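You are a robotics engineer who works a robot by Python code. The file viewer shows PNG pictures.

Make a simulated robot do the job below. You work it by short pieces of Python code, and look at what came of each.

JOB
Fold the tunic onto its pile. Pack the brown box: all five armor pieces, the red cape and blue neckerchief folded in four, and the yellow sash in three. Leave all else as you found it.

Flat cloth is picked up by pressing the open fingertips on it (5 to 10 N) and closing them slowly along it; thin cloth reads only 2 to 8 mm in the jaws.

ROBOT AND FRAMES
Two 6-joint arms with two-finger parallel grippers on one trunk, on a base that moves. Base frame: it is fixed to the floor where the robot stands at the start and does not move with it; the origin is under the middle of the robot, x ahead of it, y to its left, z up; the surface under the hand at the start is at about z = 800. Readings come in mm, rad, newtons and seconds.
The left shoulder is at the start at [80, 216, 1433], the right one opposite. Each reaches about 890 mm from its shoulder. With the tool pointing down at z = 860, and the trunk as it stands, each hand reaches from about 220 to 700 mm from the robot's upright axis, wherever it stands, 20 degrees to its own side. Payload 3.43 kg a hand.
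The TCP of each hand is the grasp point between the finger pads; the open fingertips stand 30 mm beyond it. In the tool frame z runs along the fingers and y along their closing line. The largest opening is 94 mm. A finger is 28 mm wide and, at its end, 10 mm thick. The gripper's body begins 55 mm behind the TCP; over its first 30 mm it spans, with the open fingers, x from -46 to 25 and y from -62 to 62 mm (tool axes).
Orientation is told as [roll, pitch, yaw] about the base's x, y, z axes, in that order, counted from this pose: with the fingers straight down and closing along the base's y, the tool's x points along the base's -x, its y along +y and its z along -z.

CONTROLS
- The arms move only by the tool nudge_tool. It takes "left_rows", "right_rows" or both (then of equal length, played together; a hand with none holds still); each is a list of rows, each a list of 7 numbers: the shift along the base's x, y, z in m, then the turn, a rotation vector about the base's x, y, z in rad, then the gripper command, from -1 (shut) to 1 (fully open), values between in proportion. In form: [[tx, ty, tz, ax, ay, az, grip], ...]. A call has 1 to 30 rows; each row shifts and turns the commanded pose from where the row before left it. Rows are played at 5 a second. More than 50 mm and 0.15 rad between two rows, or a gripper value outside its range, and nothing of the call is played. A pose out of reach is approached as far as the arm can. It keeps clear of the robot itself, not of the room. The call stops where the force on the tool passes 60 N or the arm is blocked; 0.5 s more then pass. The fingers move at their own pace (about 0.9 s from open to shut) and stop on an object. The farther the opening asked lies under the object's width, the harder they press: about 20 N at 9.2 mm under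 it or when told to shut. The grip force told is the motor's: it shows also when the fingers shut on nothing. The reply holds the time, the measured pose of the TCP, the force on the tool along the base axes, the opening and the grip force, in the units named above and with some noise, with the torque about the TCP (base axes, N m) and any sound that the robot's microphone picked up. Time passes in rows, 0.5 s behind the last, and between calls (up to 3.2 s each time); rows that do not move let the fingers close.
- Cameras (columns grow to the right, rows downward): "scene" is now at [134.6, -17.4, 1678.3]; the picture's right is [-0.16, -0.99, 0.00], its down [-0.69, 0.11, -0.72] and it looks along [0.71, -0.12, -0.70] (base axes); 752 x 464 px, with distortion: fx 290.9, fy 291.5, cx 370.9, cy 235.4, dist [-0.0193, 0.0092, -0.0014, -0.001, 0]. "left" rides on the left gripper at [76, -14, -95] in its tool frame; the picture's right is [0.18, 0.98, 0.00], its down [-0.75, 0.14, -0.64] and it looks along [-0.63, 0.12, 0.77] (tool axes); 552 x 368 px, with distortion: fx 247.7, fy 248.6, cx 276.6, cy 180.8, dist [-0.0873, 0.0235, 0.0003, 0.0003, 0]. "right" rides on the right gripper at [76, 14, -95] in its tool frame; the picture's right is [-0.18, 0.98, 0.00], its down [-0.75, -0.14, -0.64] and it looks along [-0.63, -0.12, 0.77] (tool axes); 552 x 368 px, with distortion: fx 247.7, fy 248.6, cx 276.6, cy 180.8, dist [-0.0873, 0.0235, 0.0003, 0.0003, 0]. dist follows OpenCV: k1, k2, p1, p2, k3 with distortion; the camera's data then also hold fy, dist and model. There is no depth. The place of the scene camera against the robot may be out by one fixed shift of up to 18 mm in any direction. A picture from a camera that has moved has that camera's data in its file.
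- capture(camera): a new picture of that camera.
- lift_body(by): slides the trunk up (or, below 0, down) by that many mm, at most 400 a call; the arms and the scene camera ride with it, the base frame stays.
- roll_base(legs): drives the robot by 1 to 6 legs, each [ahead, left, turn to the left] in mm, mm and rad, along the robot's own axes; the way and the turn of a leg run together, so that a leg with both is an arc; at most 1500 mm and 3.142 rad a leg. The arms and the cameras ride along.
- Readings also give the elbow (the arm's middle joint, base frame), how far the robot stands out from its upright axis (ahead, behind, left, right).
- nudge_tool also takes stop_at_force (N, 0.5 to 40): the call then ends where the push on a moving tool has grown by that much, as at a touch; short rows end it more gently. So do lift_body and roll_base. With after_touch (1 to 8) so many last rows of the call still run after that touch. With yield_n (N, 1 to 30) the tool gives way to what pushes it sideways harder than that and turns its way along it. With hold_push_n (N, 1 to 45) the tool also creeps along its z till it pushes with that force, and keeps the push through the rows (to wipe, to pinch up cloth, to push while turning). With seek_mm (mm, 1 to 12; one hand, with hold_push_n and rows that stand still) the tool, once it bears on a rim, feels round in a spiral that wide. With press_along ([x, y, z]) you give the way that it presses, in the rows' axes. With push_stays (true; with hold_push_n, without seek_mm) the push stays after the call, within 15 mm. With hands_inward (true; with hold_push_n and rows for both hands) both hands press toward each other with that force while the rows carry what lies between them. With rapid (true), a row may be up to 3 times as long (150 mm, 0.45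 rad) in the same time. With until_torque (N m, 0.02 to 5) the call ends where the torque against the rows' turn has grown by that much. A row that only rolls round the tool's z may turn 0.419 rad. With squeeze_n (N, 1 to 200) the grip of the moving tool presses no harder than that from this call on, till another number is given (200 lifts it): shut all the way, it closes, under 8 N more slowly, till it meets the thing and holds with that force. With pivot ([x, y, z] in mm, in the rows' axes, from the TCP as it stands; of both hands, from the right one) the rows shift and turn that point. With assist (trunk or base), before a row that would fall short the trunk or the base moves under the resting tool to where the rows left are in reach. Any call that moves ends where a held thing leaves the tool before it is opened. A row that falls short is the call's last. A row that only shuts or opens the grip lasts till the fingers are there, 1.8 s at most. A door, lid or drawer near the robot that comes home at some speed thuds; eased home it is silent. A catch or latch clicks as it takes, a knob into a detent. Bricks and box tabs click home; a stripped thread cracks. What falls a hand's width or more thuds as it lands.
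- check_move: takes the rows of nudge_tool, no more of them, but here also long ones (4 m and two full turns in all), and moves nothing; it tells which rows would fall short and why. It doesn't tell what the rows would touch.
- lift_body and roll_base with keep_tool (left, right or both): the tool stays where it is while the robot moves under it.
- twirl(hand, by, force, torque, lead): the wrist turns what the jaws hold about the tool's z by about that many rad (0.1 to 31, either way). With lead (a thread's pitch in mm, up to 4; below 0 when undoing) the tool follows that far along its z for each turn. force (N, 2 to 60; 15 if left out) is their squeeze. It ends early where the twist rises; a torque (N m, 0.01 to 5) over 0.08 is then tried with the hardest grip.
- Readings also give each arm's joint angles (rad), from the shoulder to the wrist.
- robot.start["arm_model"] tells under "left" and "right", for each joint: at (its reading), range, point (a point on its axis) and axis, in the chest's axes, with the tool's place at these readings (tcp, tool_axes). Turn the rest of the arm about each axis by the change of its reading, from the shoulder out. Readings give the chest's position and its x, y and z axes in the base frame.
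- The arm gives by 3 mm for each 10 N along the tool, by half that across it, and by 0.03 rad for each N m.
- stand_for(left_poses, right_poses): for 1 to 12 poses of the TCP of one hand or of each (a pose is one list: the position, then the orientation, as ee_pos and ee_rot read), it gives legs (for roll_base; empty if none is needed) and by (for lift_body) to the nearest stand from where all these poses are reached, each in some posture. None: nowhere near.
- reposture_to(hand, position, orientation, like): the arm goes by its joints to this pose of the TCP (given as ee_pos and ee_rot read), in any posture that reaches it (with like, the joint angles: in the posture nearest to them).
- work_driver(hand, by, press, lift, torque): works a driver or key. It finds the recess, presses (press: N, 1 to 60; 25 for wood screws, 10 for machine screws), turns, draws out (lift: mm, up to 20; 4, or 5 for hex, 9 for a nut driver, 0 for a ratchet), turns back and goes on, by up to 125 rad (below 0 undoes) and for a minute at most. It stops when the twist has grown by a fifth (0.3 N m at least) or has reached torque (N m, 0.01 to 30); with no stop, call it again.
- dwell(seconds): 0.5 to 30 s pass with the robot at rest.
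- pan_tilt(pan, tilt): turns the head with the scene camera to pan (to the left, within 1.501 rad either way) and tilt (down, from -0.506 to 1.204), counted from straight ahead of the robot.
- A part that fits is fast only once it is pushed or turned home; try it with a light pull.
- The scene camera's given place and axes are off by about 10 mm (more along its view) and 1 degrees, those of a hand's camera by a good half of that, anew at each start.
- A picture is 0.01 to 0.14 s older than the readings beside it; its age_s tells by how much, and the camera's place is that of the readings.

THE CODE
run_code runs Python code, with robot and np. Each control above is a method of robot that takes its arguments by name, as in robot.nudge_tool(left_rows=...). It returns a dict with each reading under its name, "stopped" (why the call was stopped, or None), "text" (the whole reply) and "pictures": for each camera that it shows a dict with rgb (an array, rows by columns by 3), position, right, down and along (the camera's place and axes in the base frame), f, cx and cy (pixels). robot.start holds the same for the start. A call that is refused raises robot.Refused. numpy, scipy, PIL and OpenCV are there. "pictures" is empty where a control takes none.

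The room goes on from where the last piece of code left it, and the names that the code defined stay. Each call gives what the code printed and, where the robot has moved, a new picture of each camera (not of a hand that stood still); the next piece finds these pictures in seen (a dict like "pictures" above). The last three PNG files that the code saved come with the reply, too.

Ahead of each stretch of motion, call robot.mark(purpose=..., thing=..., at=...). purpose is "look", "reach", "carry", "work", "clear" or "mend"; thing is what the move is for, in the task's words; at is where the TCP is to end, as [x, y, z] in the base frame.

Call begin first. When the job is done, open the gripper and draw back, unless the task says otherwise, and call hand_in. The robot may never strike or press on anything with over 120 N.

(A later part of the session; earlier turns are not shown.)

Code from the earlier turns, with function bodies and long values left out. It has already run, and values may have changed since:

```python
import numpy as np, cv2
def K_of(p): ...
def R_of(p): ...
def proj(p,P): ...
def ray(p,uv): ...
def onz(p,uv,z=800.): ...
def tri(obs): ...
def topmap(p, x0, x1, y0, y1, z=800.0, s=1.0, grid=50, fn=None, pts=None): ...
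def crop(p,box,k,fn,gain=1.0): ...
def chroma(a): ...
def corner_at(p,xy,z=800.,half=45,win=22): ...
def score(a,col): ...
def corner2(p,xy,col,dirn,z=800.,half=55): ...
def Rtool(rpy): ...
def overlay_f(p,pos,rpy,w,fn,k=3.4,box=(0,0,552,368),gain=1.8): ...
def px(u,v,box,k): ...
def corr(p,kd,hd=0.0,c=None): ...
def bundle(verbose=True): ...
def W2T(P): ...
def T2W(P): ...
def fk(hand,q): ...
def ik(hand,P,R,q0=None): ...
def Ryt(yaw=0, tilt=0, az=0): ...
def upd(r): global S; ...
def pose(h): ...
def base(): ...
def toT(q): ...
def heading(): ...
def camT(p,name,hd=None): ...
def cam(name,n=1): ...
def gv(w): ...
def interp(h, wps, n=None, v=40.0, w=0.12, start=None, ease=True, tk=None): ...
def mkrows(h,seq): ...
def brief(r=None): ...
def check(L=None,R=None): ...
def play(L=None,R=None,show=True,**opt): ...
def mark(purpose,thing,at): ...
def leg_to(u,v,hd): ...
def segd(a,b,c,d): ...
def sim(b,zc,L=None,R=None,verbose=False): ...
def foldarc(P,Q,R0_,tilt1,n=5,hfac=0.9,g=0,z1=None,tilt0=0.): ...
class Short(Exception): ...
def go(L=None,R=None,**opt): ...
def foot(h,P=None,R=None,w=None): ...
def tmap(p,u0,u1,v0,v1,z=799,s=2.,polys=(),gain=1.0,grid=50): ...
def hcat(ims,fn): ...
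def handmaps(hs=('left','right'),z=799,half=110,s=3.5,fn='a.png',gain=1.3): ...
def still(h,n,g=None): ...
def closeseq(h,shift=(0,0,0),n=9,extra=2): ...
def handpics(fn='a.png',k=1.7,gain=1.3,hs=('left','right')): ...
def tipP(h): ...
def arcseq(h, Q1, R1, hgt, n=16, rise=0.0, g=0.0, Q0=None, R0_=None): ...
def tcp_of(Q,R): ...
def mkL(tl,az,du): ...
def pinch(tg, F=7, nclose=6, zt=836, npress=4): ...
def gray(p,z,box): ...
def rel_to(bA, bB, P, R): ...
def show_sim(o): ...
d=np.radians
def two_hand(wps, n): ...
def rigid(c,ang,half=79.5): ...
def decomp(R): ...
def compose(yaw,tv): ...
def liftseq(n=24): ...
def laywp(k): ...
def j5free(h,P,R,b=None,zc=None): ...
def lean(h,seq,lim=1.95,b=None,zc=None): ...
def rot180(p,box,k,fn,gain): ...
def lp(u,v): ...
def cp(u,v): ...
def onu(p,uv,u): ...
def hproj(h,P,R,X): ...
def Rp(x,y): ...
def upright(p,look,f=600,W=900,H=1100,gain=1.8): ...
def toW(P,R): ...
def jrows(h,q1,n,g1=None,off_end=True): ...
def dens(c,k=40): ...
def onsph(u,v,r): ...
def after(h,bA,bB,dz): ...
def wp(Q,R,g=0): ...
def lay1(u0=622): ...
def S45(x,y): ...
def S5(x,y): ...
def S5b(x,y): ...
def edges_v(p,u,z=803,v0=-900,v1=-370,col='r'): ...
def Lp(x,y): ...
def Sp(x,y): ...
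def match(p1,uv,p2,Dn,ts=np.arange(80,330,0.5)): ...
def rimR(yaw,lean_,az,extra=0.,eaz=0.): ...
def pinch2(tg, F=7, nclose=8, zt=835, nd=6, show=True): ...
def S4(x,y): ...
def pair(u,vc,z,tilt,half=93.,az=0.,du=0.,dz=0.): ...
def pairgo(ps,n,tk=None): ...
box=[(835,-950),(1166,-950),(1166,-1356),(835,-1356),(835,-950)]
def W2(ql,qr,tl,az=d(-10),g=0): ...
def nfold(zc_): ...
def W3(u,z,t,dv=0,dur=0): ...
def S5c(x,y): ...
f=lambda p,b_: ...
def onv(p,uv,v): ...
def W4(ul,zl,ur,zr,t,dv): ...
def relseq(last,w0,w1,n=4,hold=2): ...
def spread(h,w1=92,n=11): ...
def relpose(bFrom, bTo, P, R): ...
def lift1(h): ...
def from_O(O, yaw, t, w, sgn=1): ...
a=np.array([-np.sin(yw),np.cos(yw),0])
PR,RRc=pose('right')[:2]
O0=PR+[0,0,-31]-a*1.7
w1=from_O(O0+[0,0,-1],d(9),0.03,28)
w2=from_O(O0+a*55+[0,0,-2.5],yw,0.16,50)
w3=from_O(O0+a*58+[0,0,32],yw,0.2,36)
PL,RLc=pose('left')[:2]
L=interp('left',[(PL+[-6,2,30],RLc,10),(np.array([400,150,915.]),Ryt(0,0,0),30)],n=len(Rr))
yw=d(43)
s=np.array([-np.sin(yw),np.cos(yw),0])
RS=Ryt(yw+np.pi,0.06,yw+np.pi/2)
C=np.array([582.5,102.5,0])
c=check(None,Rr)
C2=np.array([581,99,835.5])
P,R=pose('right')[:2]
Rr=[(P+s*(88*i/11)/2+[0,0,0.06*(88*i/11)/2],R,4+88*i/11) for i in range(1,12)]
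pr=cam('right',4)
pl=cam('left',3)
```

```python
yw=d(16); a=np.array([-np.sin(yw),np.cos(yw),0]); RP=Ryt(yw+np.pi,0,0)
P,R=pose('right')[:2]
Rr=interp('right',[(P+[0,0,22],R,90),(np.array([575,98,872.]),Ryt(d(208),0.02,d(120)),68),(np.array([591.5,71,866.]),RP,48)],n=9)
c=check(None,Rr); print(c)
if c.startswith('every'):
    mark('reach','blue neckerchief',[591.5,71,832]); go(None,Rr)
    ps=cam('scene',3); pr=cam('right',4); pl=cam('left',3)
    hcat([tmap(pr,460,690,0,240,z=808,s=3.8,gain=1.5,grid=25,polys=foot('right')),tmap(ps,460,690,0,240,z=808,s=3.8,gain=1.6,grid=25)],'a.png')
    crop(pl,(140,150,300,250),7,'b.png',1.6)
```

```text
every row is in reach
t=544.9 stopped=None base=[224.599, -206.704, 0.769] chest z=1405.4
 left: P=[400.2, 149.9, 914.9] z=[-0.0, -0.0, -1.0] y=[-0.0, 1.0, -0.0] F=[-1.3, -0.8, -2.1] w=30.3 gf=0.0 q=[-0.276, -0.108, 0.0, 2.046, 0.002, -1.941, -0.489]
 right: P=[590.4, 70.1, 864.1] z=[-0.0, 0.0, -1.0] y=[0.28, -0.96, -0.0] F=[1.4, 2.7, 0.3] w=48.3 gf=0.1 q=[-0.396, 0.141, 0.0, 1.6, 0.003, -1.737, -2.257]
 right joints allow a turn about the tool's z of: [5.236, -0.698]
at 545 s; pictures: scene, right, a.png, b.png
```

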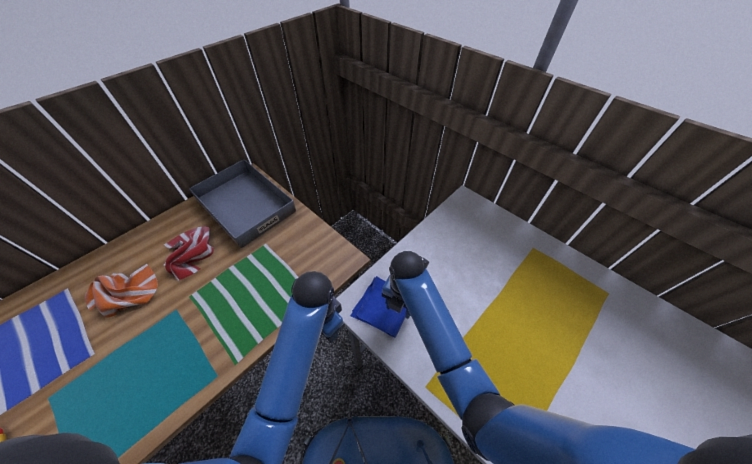

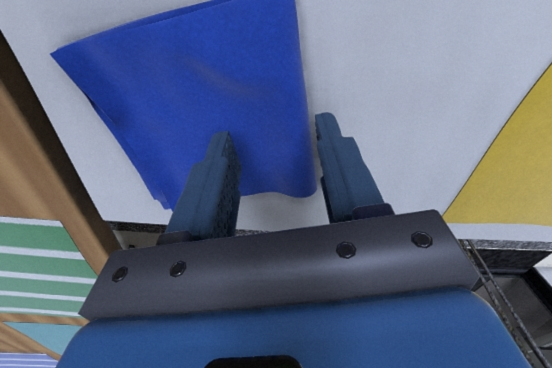

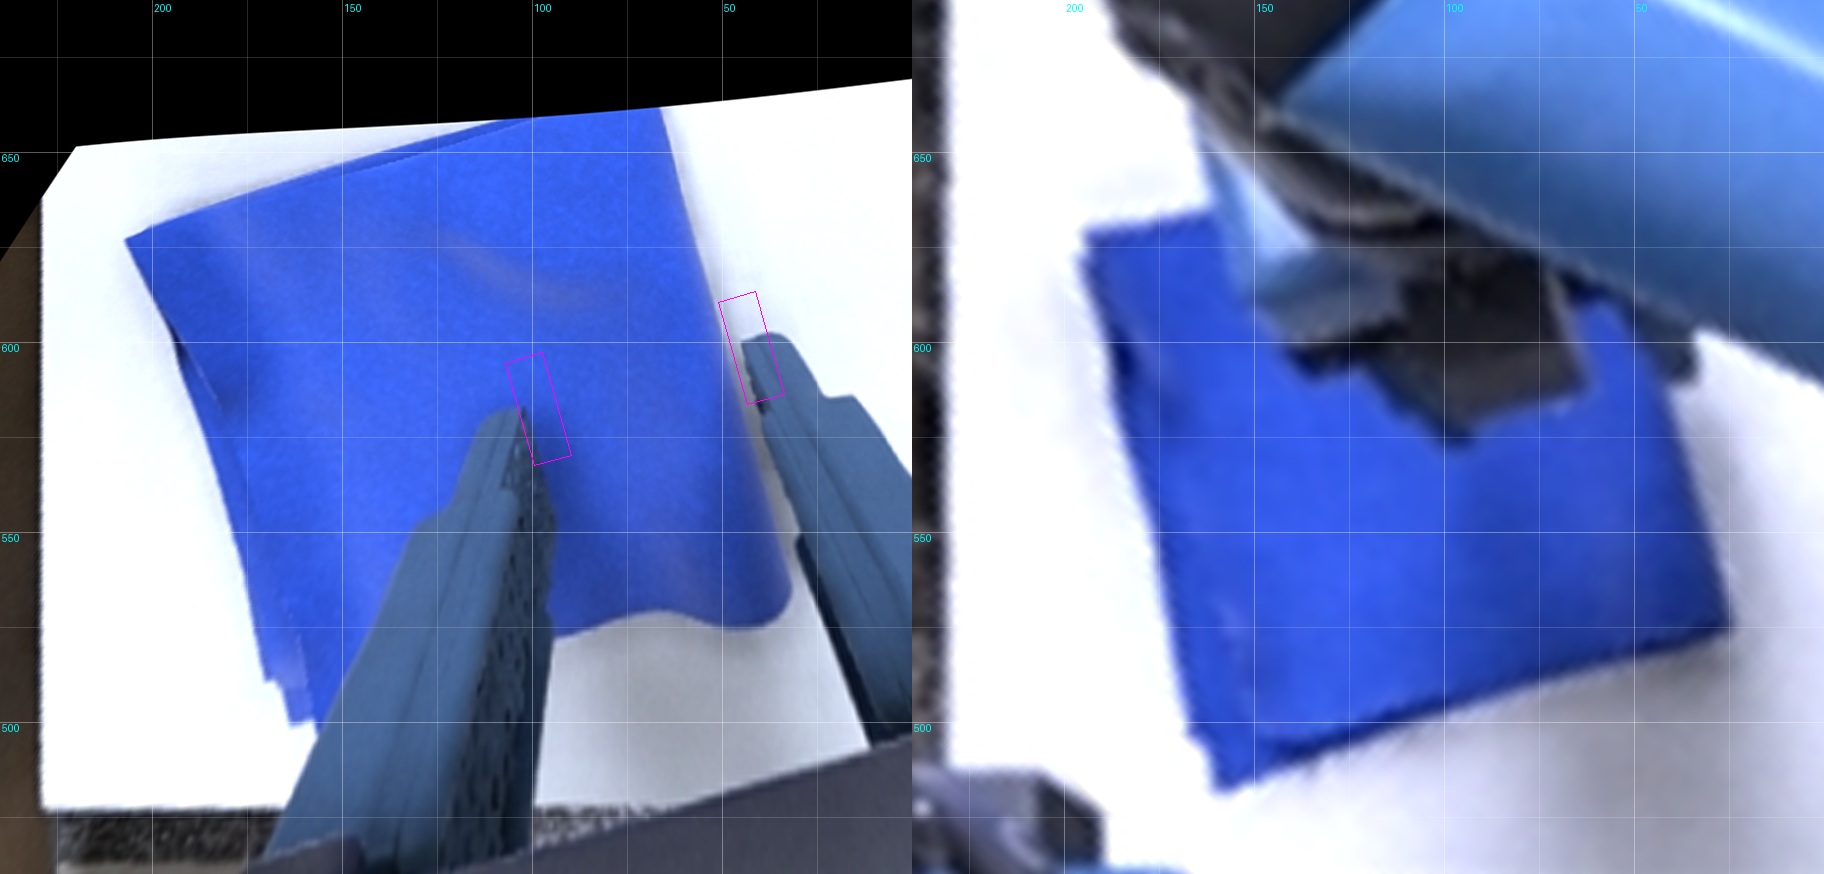

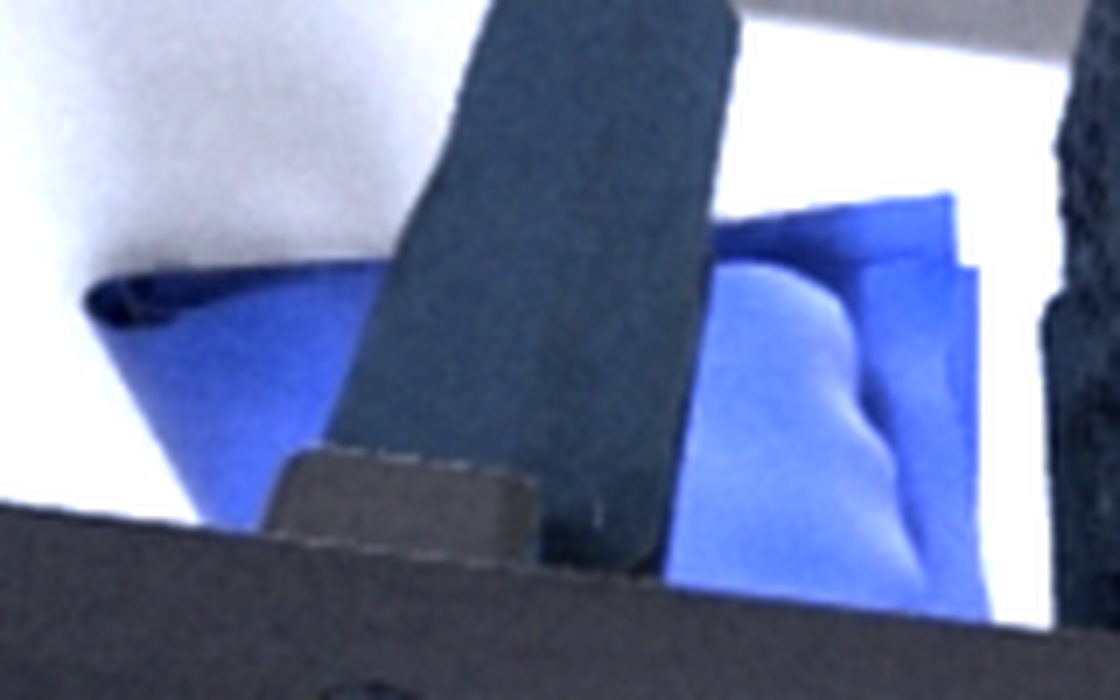

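```python
mark('reach','blue neckerchief',[592,67,832])
pinch2({'right':((592,67),RP,48,(20*a[0],20*a[1]))},F=9,nclose=12,nd=4)
handpics('a.png',k=2,gain=1.4,hs=('right','left'))
```

```text
pressed {'right': (831.6, 13.6)}
t=550.0 stopped=None base=[224.593, -206.604, 0.769] chest z=1405.4
 left: P=[399.9, 149.5, 915.2] z=[-0.0, -0.0, -1.0] y=[-0.0, 1.0, -0.0] F=[-1.4, -0.7, -1.6] w=30.3 gf=0.1 q=[-0.276, -0.108, 0.0, 2.046, 0.002, -1.941, -0.489]
 right: P=[586.5, 86.7, 832.0] z=[-0.0, 0.01, -1.0] y=[0.28, -0.96, -0.01] F=[0.9, -1.9, 8.5] w=12.6 gf=19.6 q=[-0.421, 0.182, 0.0, 1.447, 0.002, -1.621, -2.231]
 right joints allow a turn about the tool's z of: [5.236, -0.698]
at 550 s; pictures: scene, right
```

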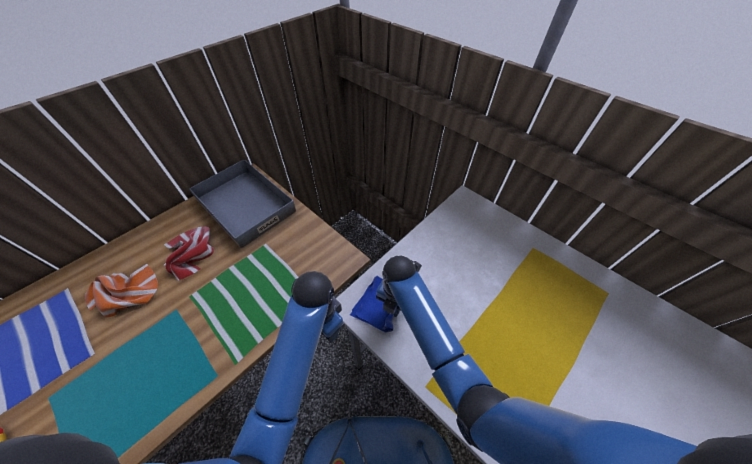

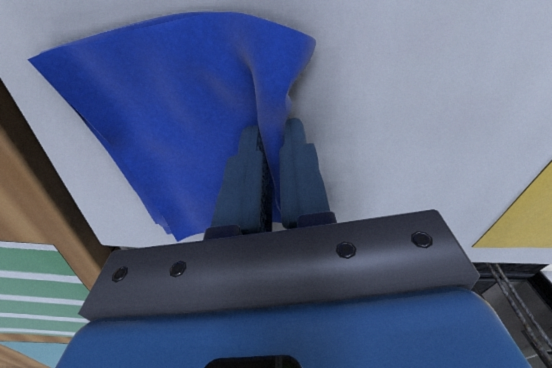

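```python
P,R=pose('right')[:2]
pre=[(P+[0,0,z],R,0) for z in (2,4,7)]
b0=base()
def inbase(b,x,y,z,yaw,tilt):
    c,s_=np.cos(b[2]),np.sin(b[2])
    return np.array([b[0]+c*x-s_*y,b[1]+s_*x+c*y,z]),Ryt(yaw+b[2],tilt,b[2])
hr=inbase(b0,560,-80,1085,d(102),0.55); hl=inbase(b0,380,200,1010,d(-70),0.45)
print(hr[0],hl[0])
Rr=pre+interp('right',[(P+a*25+[0,0,75],Ryt(d(194),0.08,d(70)),0),(np.array([610,130,985.]),Ryt(d(180),0.3,d(55)),0),(hr[0],hr[1],0)],n=17,start=pre[-1])
L=interp('left',[(hl[0],hl[1],48)],n=len(Rr))
c=check(L,Rr); print(c)
if c.startswith('every'):
    mark('carry','blue neckerchief',Rr[-1][0]); go(L,Rr)
    ps=cam('scene',3); pr=cam('right',3)
    crop(ps,(330,150,470,290),7,'a.png',1.8)
```

```text
[ 682.64593462  125.34071109 1085.        ] [ 358.58001998  201.37545951 1010.        ]
every row is in reach
t=554.7 stopped=None base=[224.599, -206.704, 0.769] chest z=1405.4
 left: P=[358.5, 201.8, 1009.5] z=[0.31, 0.3, -0.9] y=[0.37, 0.83, 0.41] F=[0.5, -0.1, -2.1] w=47.6 gf=0.0 q=[-0.086, -0.3, 0.0, 2.463, -0.042, -1.717, -1.15]
 right: P=[682.6, 125.0, 1080.8] z=[0.37, 0.36, -0.86] y=[-0.45, -0.73, -0.51] F=[-0.3, 0.6, 0.1] w=11.2 gf=16.6 q=[-0.342, 0.288, 0.0, 2.026, -0.178, -1.794, -1.529]
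 left joints allow a turn about the tool's z of: [1.745, -4.014] | right joints allow a turn about the tool's z of: [4.538, -1.396]
at 555 s; pictures: scene, right, left, a.png
```

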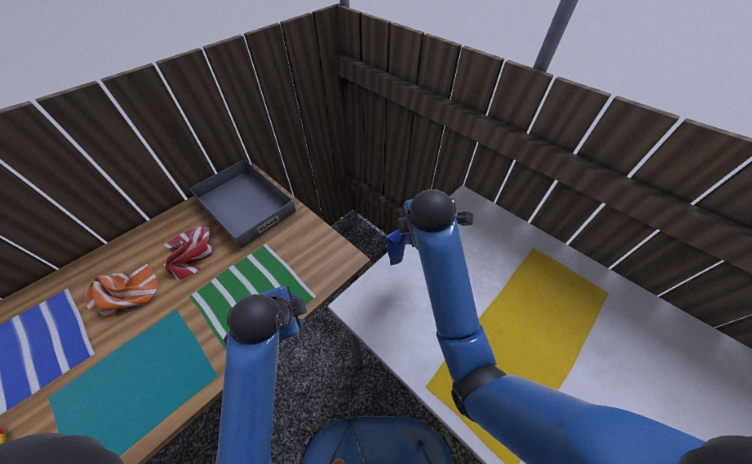

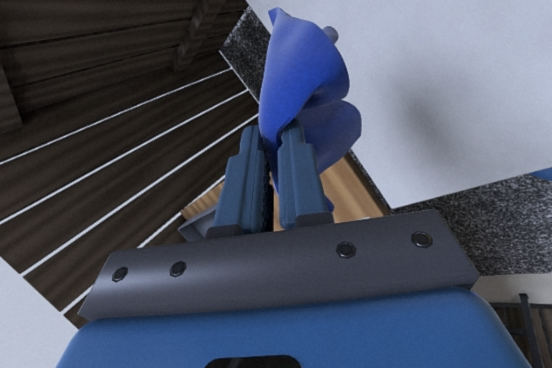

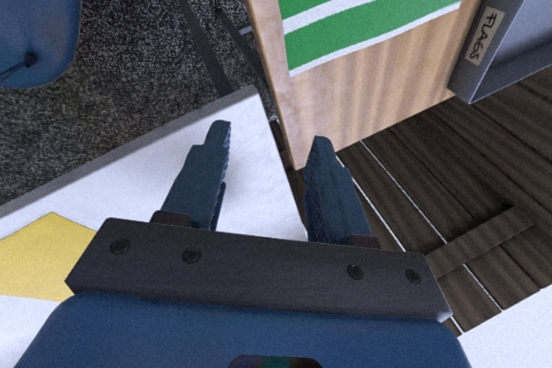

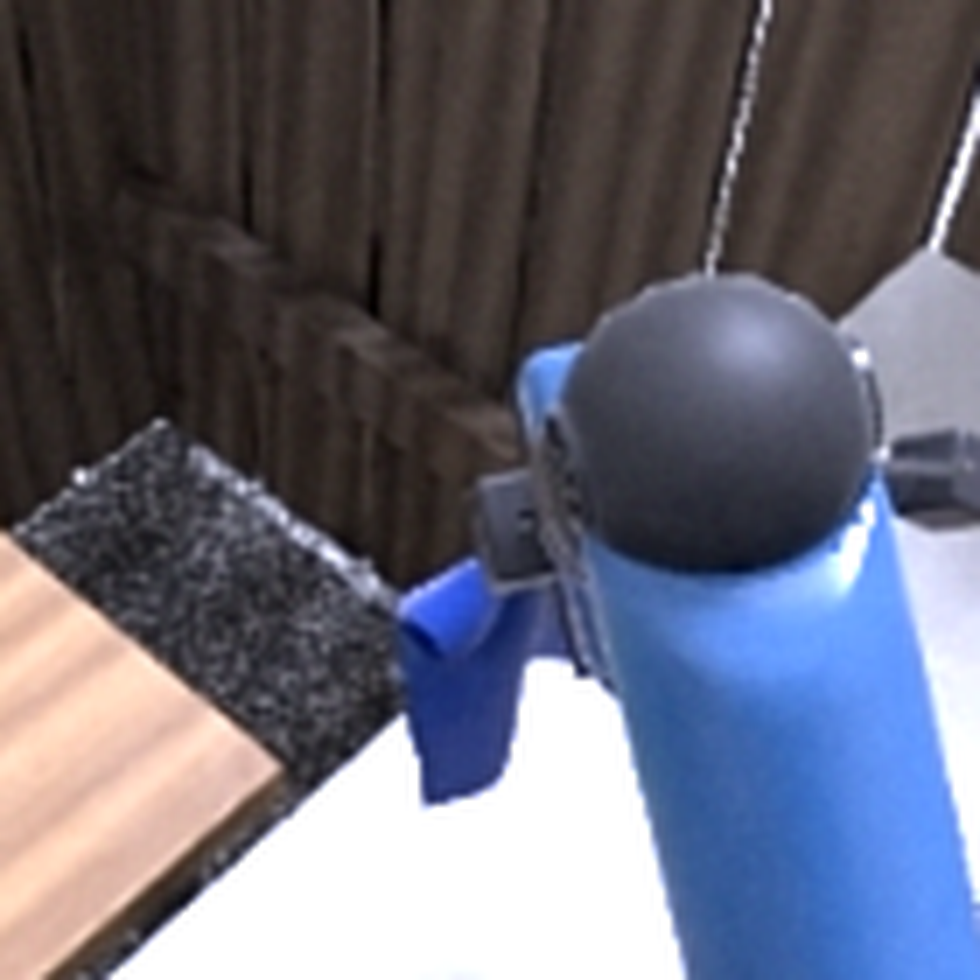

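```python
pr=cam('right',4)
crop(pr,(210,0,400,240),5,'a.png',1.5); brief()
```

```text
t=554.7 stopped=None base=[224.599, -206.704, 0.769] chest z=1405.4
 left: P=[358.5, 201.8, 1009.5] z=[0.31, 0.3, -0.9] y=[0.37, 0.83, 0.41] F=[0.5, -0.1, -2.1] w=47.6 gf=0.0 q=[-0.086, -0.3, 0.0, 2.463, -0.042, -1.717, -1.15]
 right: P=[682.6, 125.0, 1080.8] z=[0.37, 0.36, -0.86] y=[-0.45, -0.73, -0.51] F=[-0.3, 0.6, 0.1] w=11.2 gf=16.6 q=[-0.342, 0.288, 0.0, 2.026, -0.178, -1.794, -1.529]
 left joints allow a turn about the tool's z of: [1.745, -4.014] | right joints allow a turn about the tool's z of: [4.538, -1.396]
at 555 s; pictures: a.png
```

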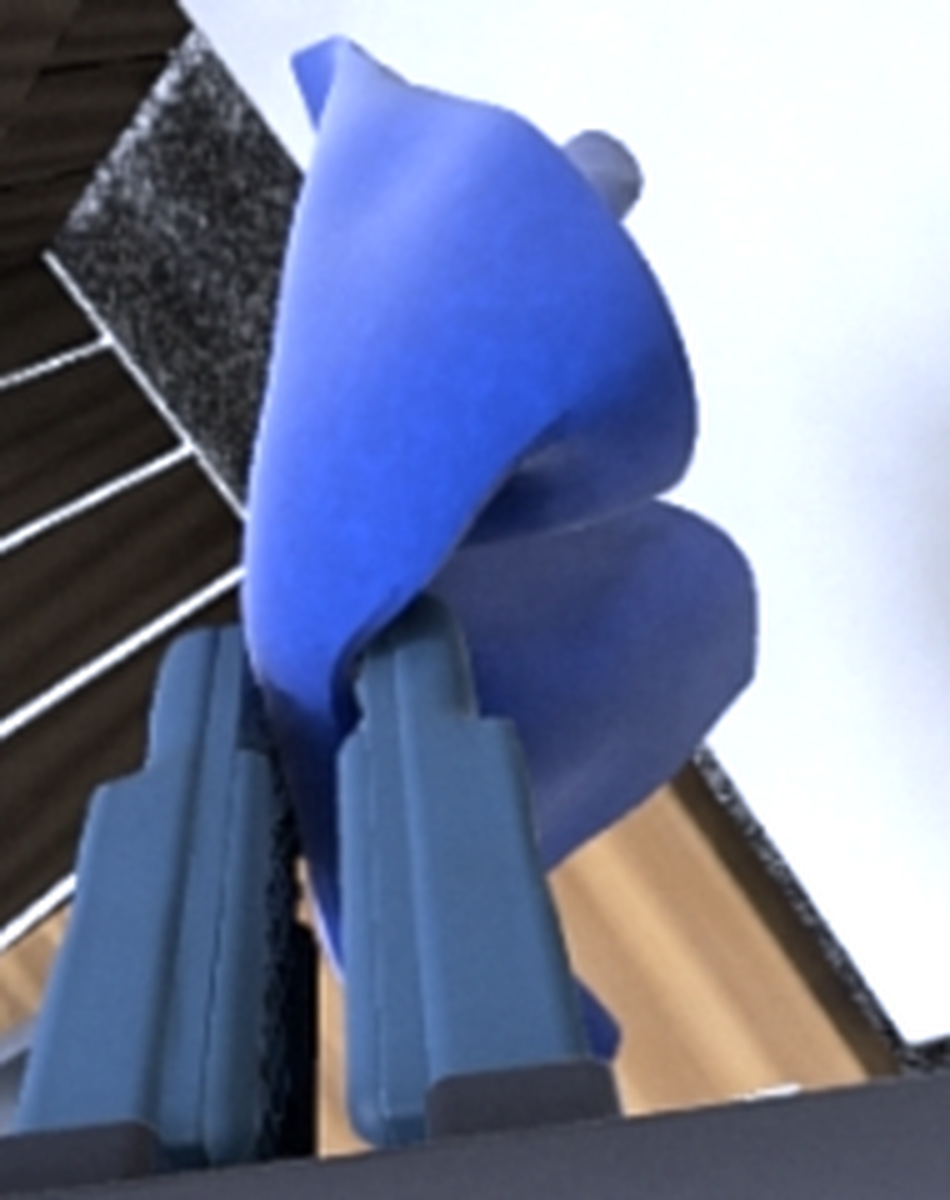

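```python
def leg_between(bA,bB):
    dth=bB[2]-bA[2]; dv=np.array(bB[:2])-np.array(bA[:2]); m=bA[2]+dth/2
    k=1 if abs(dth)<1e-6 else (dth/2)/np.sin(dth/2)
    c,s_=np.cos(m),np.sin(m)
    return [float(k*(c*dv[0]+s_*dv[1])),float(k*(-s_*dv[0]+c*dv[1])),float(dth)]
b0=base(); b1=np.array([222,-520,d(-12)]); bX=np.array([297,-995,d(-12)])
print(leg_between(b0,b1),leg_to(*b1))
mark('carry','blue neckerchief',[829,-1190,1081])
upd(robot.roll_base(legs=[leg_between(b0,b1),leg_between(b1,bX)])); brief()
ps=cam('scene',4); pr=cam('right',3); pl=cam('left',3)
tmap(ps,780,1220,-1400,-900,z=828,s=2.2,gain=1.7,grid=50,polys=[box]).save('a.png')
```

```text
[-92.66519732717374, -312.7218936809469, -0.9784395102393195] [-92.66519732717371, -312.72189368094683, -0.9784395102393195]
t=560.4 stopped=None base=[276.299, -1000.633, -0.223] chest z=1405.4
 left: P=[693.5, -890.9, 1009.4] z=[0.42, -0.09, -0.9] y=[0.9, 0.15, 0.41] F=[0.7, -0.5, -0.7] w=47.6 gf=0.0 q=[-0.087, -0.3, 0.0, 2.461, -0.042, -1.717, -1.15]
 right: P=[807.2, -1203.6, 1081.8] z=[0.51, -0.11, -0.86] y=[-0.86, -0.02, -0.51] F=[-0.6, 1.1, 0.8] w=10.5 gf=15.2 q=[-0.34, 0.29, 0.0, 2.028, -0.175, -1.796, -1.527]
at 561 s; pictures: scene, right, left, a.png
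```

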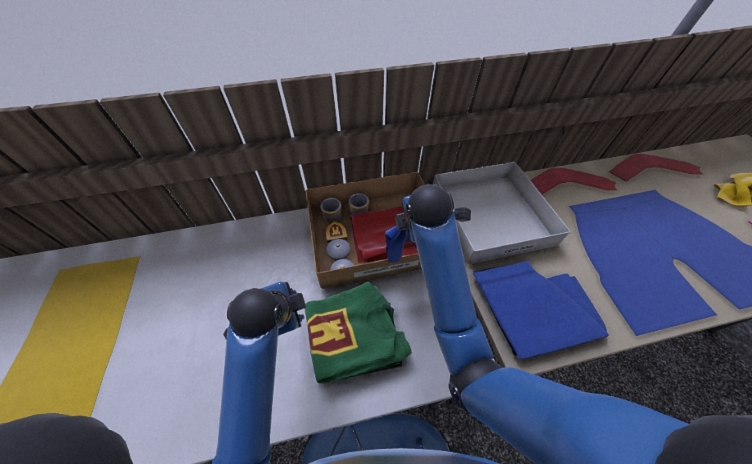

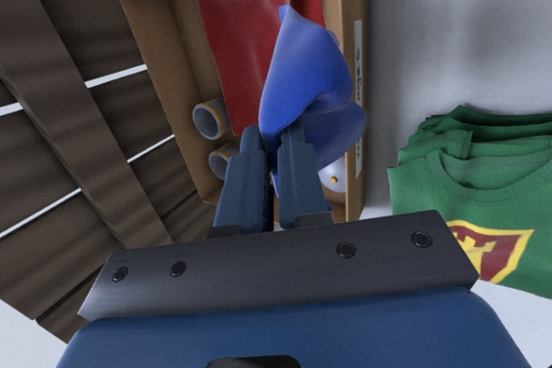

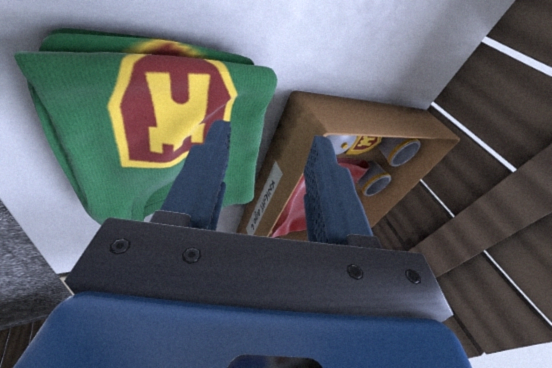

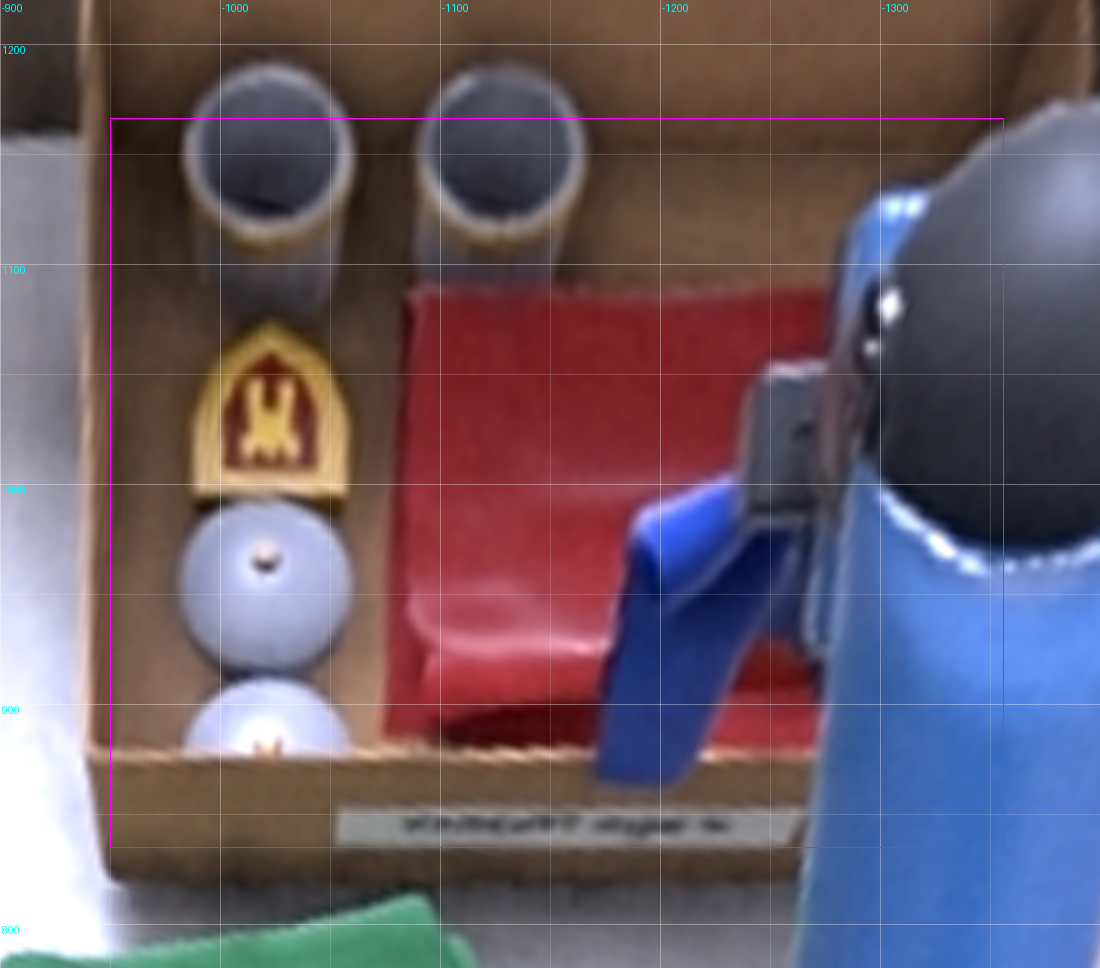

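```python
def one(u,v,z,t,g=0): return wp(np.array([u,v,z],float),Ryt(d(90),t,0),g)
b0=base(); hl=inbase(b0,400,220,1105,d(-78),0.75)
Rr=interp('right',[one(1078,-1225,1062,0.75)],n=12)
L=interp('left',[(hl[0],hl[1],48)],n=12)
path=[one(1078,-1225,972,0.75),one(1070,-1225,935,0.7),one(1030,-1225,900,0.5),one(975,-1225,870,0.25),one(959,-1225,845,0.1),one(935,-1225,850,0.1)]
show_sim(sim(b0,1315,[(hl[0]-[0,0,90],hl[1],48)]*len(path),path))
c=check(L,Rr); print(c)
if c.startswith('every'):
    mark('carry','blue neckerchief',path[0][0]); go(L,Rr,show=False)
    upd(robot.lift_body(by=-90)); brief()
    ps=cam('scene',4); pr=cam('right',3); pl=cam('left',3)
    crop(ps,(340,140,480,280),7,'a.png',1.8); crop(pr,(150,0,450,260),4,'b.png',1.6)
```

```text
err 33.5 0.0 elbow 2.57 2.57 0.54 0.93 j5 -1.64 -1.55 col 218.0 389.0 gap 358.0
left hand would fall short: row 6, 7, 8, 9, 10, 11 (row 6: joint 3 at its end (1 is at the shoulder); short by 9.0 mm and 0.035 rad; the last pose is in reach with the trunk moved by 100.0 mm; with assist the robot looks for a place from which the rows are in reach)
at 561 s; pictures: scene
```

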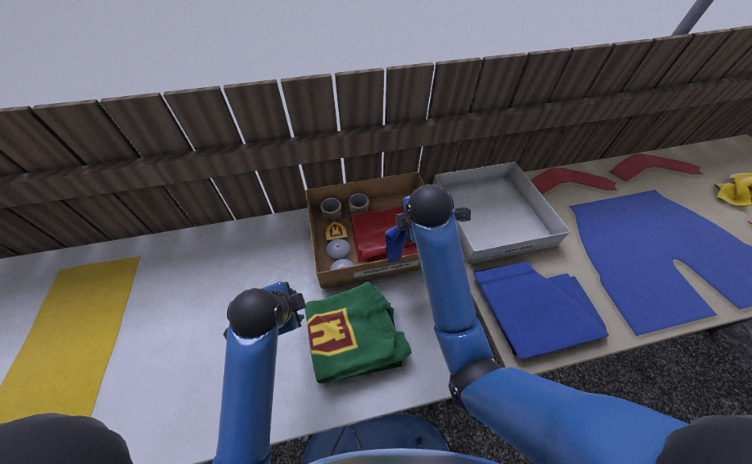

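```python
hl=inbase(b0,450,230,1075,d(-75),0.65)
L=interp('left',[(hl[0],hl[1],48)],n=12)
c=check(L,Rr); print(c)
if c.startswith('every'):
    mark('carry','blue neckerchief',path[0][0]); go(L,Rr,show=False)
    upd(robot.lift_body(by=-90)); brief()
    ps=cam('scene',4); pr=cam('right',3); pl=cam('left',3)
    crop(ps,(340,140,480,280),7,'a.png',1.8); crop(pr,(150,0,450,260),4,'b.png',1.6)
```

```text
every row is in reach
t=565.7 stopped=None base=[276.317, -1000.932, -0.225] chest z=1315.8
 left: P=[766.3, -877.6, 986.5] z=[0.59, -0.13, -0.79] y=[0.81, 0.09, 0.59] F=[1.7, 0.2, -0.5] w=47.6 gf=0.0 q=[0.052, -0.12, 0.0, 2.477, 0.031, -1.703, -1.344]
 right: P=[1062.7, -1226.5, 988.5] z=[0.68, -0.0, -0.73] y=[-0.73, 0.0, -0.68] F=[-0.4, 1.0, 2.0] w=10.5 gf=15.7 q=[-0.229, 0.846, 0.0, 0.951, -0.009, -1.051, -1.559]
at 567 s; pictures: scene, right, left, a.png, b.png
```

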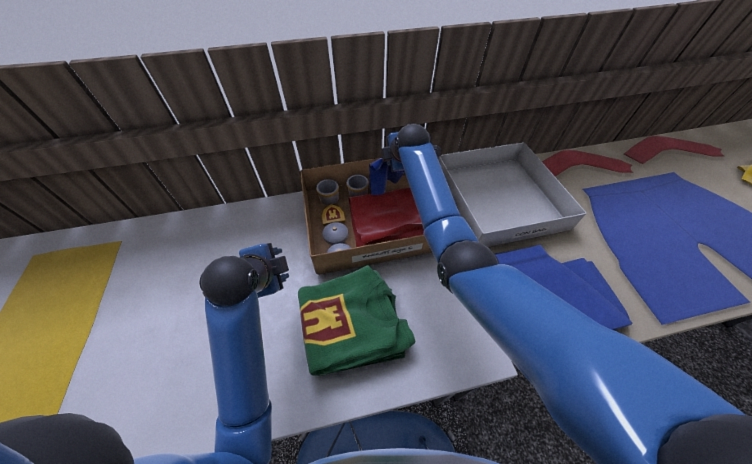

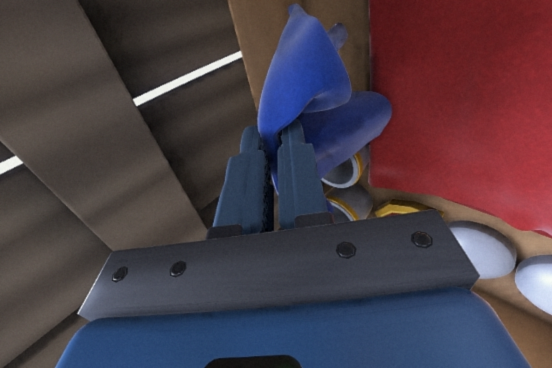

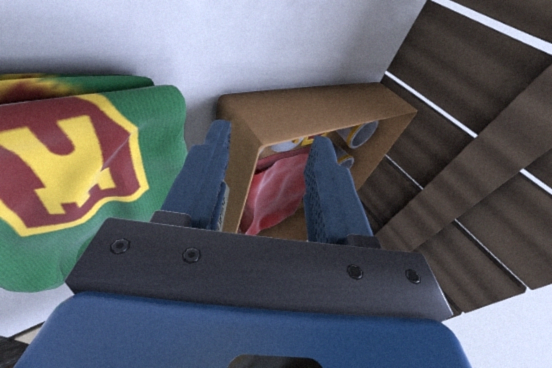

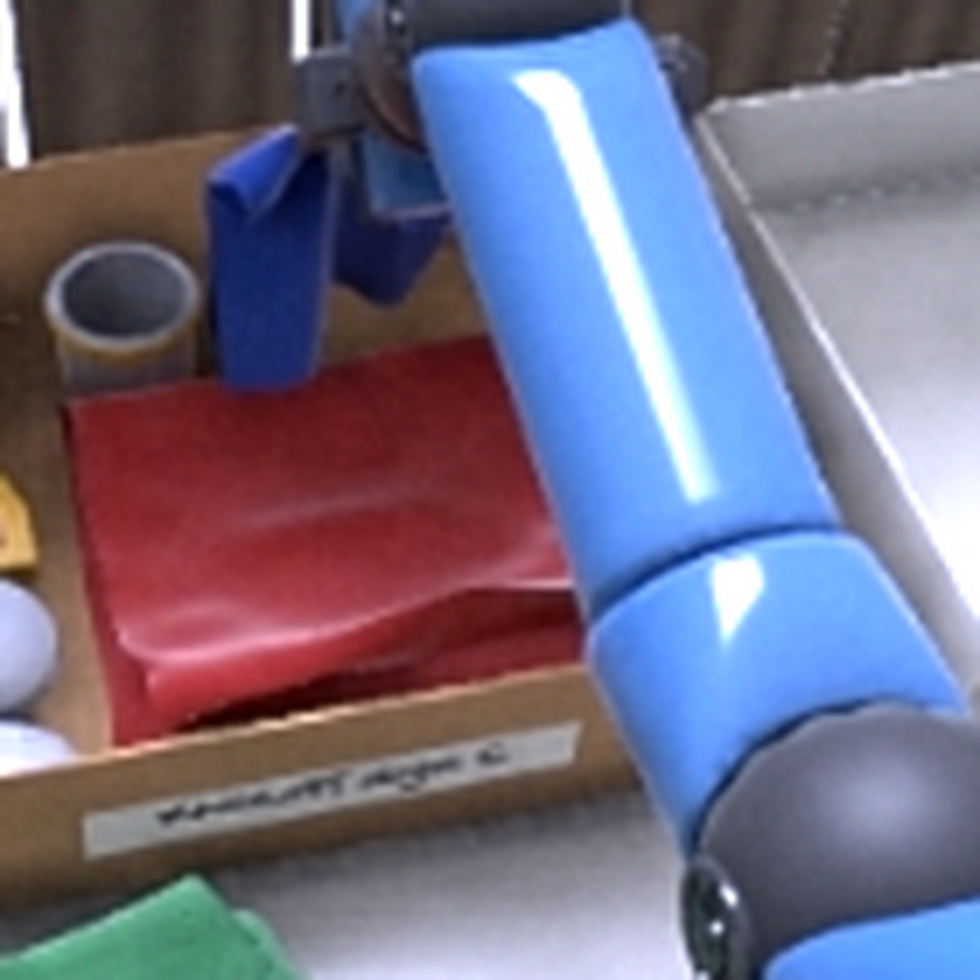

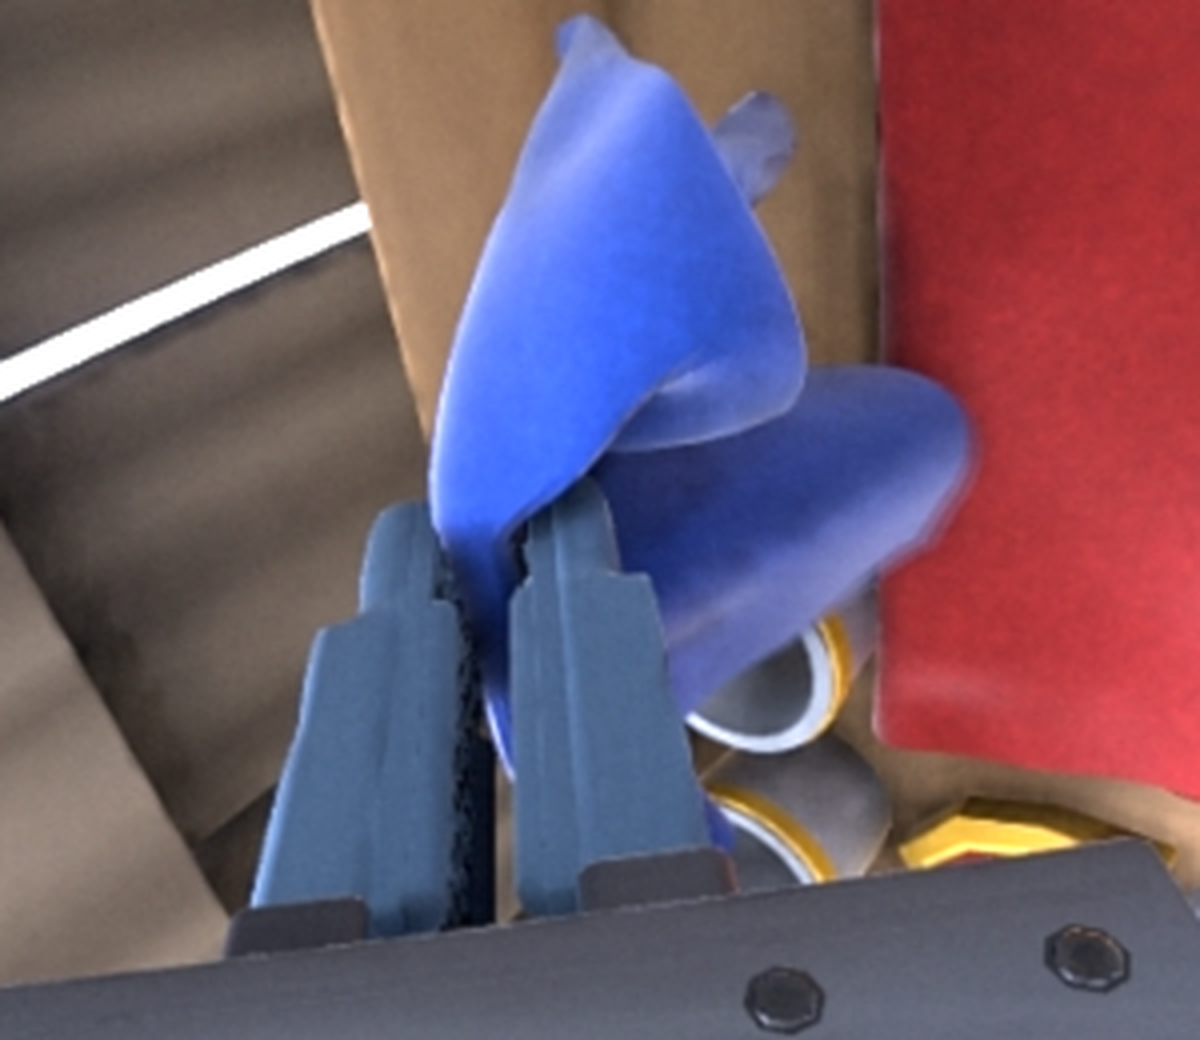

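```python
print(tri([(ps,(377.9,195.7)),(pr,(392.5,107.5))]))
print(tri([(ps,(340+390/7,140+303/7)),(pr,(150+775/4,110/4))]))
print(tri([(ps,(340+210/7,140+180/7)),(pr,(150+510/4,775/4))]))
print(tipP('right'))
```

```text
(array([ 1073.10022272, -1185.52027191,   823.47353976]), [array([0.5, 0.6]), array([-2.6,  1.7])])
(array([ 1119.43088607, -1258.60601178,   825.31416203]), [array([-0.1, -0.1]), array([ 0.3, -0.2])])
(array([ 1103.0024079 , -1163.21643772,   946.89198464]), [array([-0.3, -3.3]), array([11.7, -2.3])])
[ 1077.60484877 -1226.52762682   972.35792923]
at 567 s; pictures: none, as the robot has not moved
```

```python
Rr=interp('right',[one(1045,-1224,958,0.68),one(1000,-1222,928,0.52),one(960,-1220,888,0.32),one(943,-1220,858,0.15)],n=16)
c=check(None,Rr); print(c)
if c.startswith('every'):
    mark('carry','blue neckerchief',Rr[-1][0]); go(None,Rr)
    ps=cam('scene',4); pr=cam('right',3); pl=cam('left',3)
    crop(ps,(340,150,460,260),8,'a.png',1.8)
    tmap(pr,840,1160,-1360,-1080,z=825,s=3.2,gain=1.6,grid=25,polys=foot('right')).save('b.png')
```

```text
every row is in reach
t=571.8 stopped=None base=[276.317, -1000.932, -0.225] chest z=1315.8
 left: P=[766.6, -877.6, 985.4] z=[0.59, -0.13, -0.8] y=[0.81, 0.09, 0.58] F=[1.0, 1.6, -1.2] w=47.6 gf=0.0 q=[0.052, -0.122, 0.0, 2.473, 0.031, -1.7, -1.344]
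 right: P=[939.9, -1220.0, 879.4] z=[0.15, 0.0, -0.99] y=[-0.99, 0.0, -0.15] F=[1.3, -0.3, -0.9] w=10.5 gf=15.7 q=[-0.237, 0.771, 0.0, 0.918, 0.0, -1.534, -1.553]
 right joints allow a turn about the tool's z of: [4.538, -1.396]
at 572 s; pictures: scene, right, a.png, b.png
```

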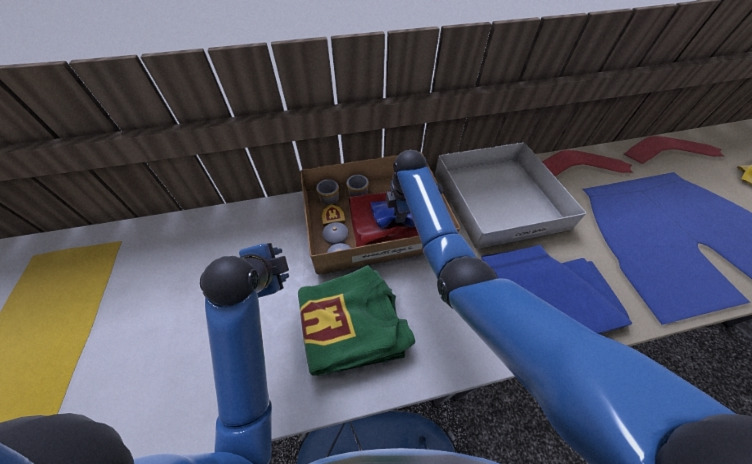

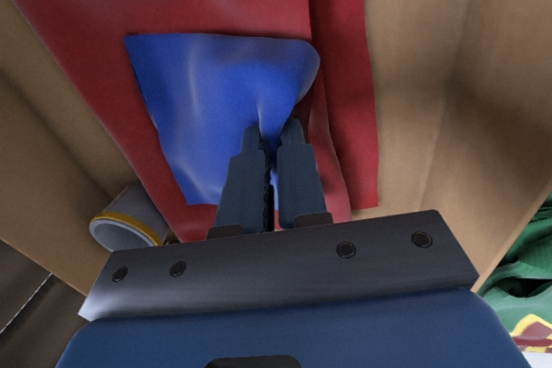

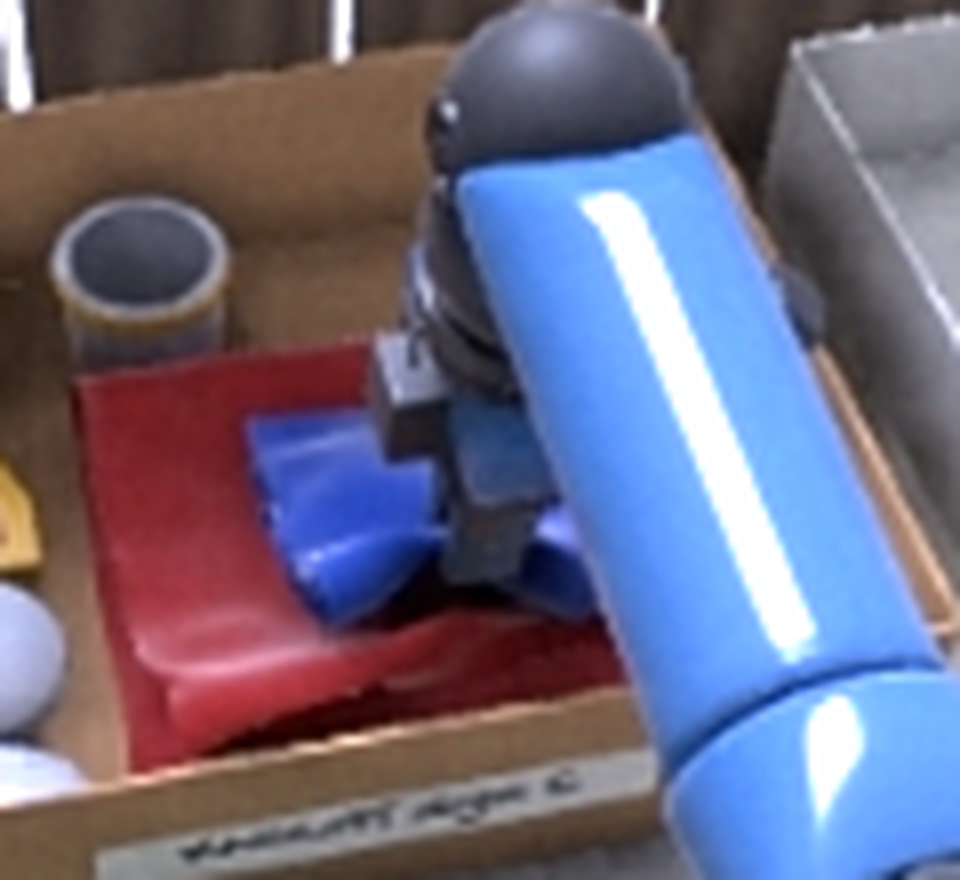

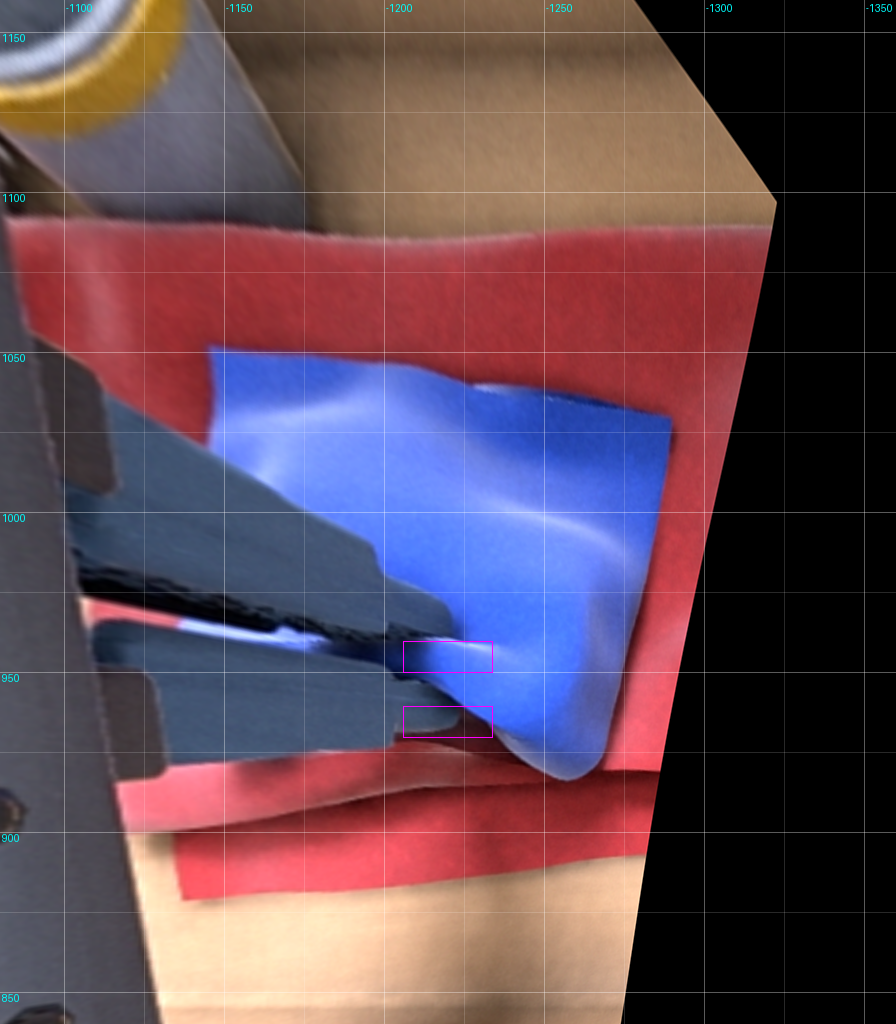

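```python
pl=cam('left',6); pr=cam('right',4); ps=cam('scene',6)
crop(pl,(225,120,345,250),8,'a.png',1.7)
crop(pr,(110,10,340,240),5,'b.png',1.5)
crop(ps,(362,192,422,238),16,'c.png',2.0)
```

```text
at 572 s; pictures: a.png, b.png, c.png
```

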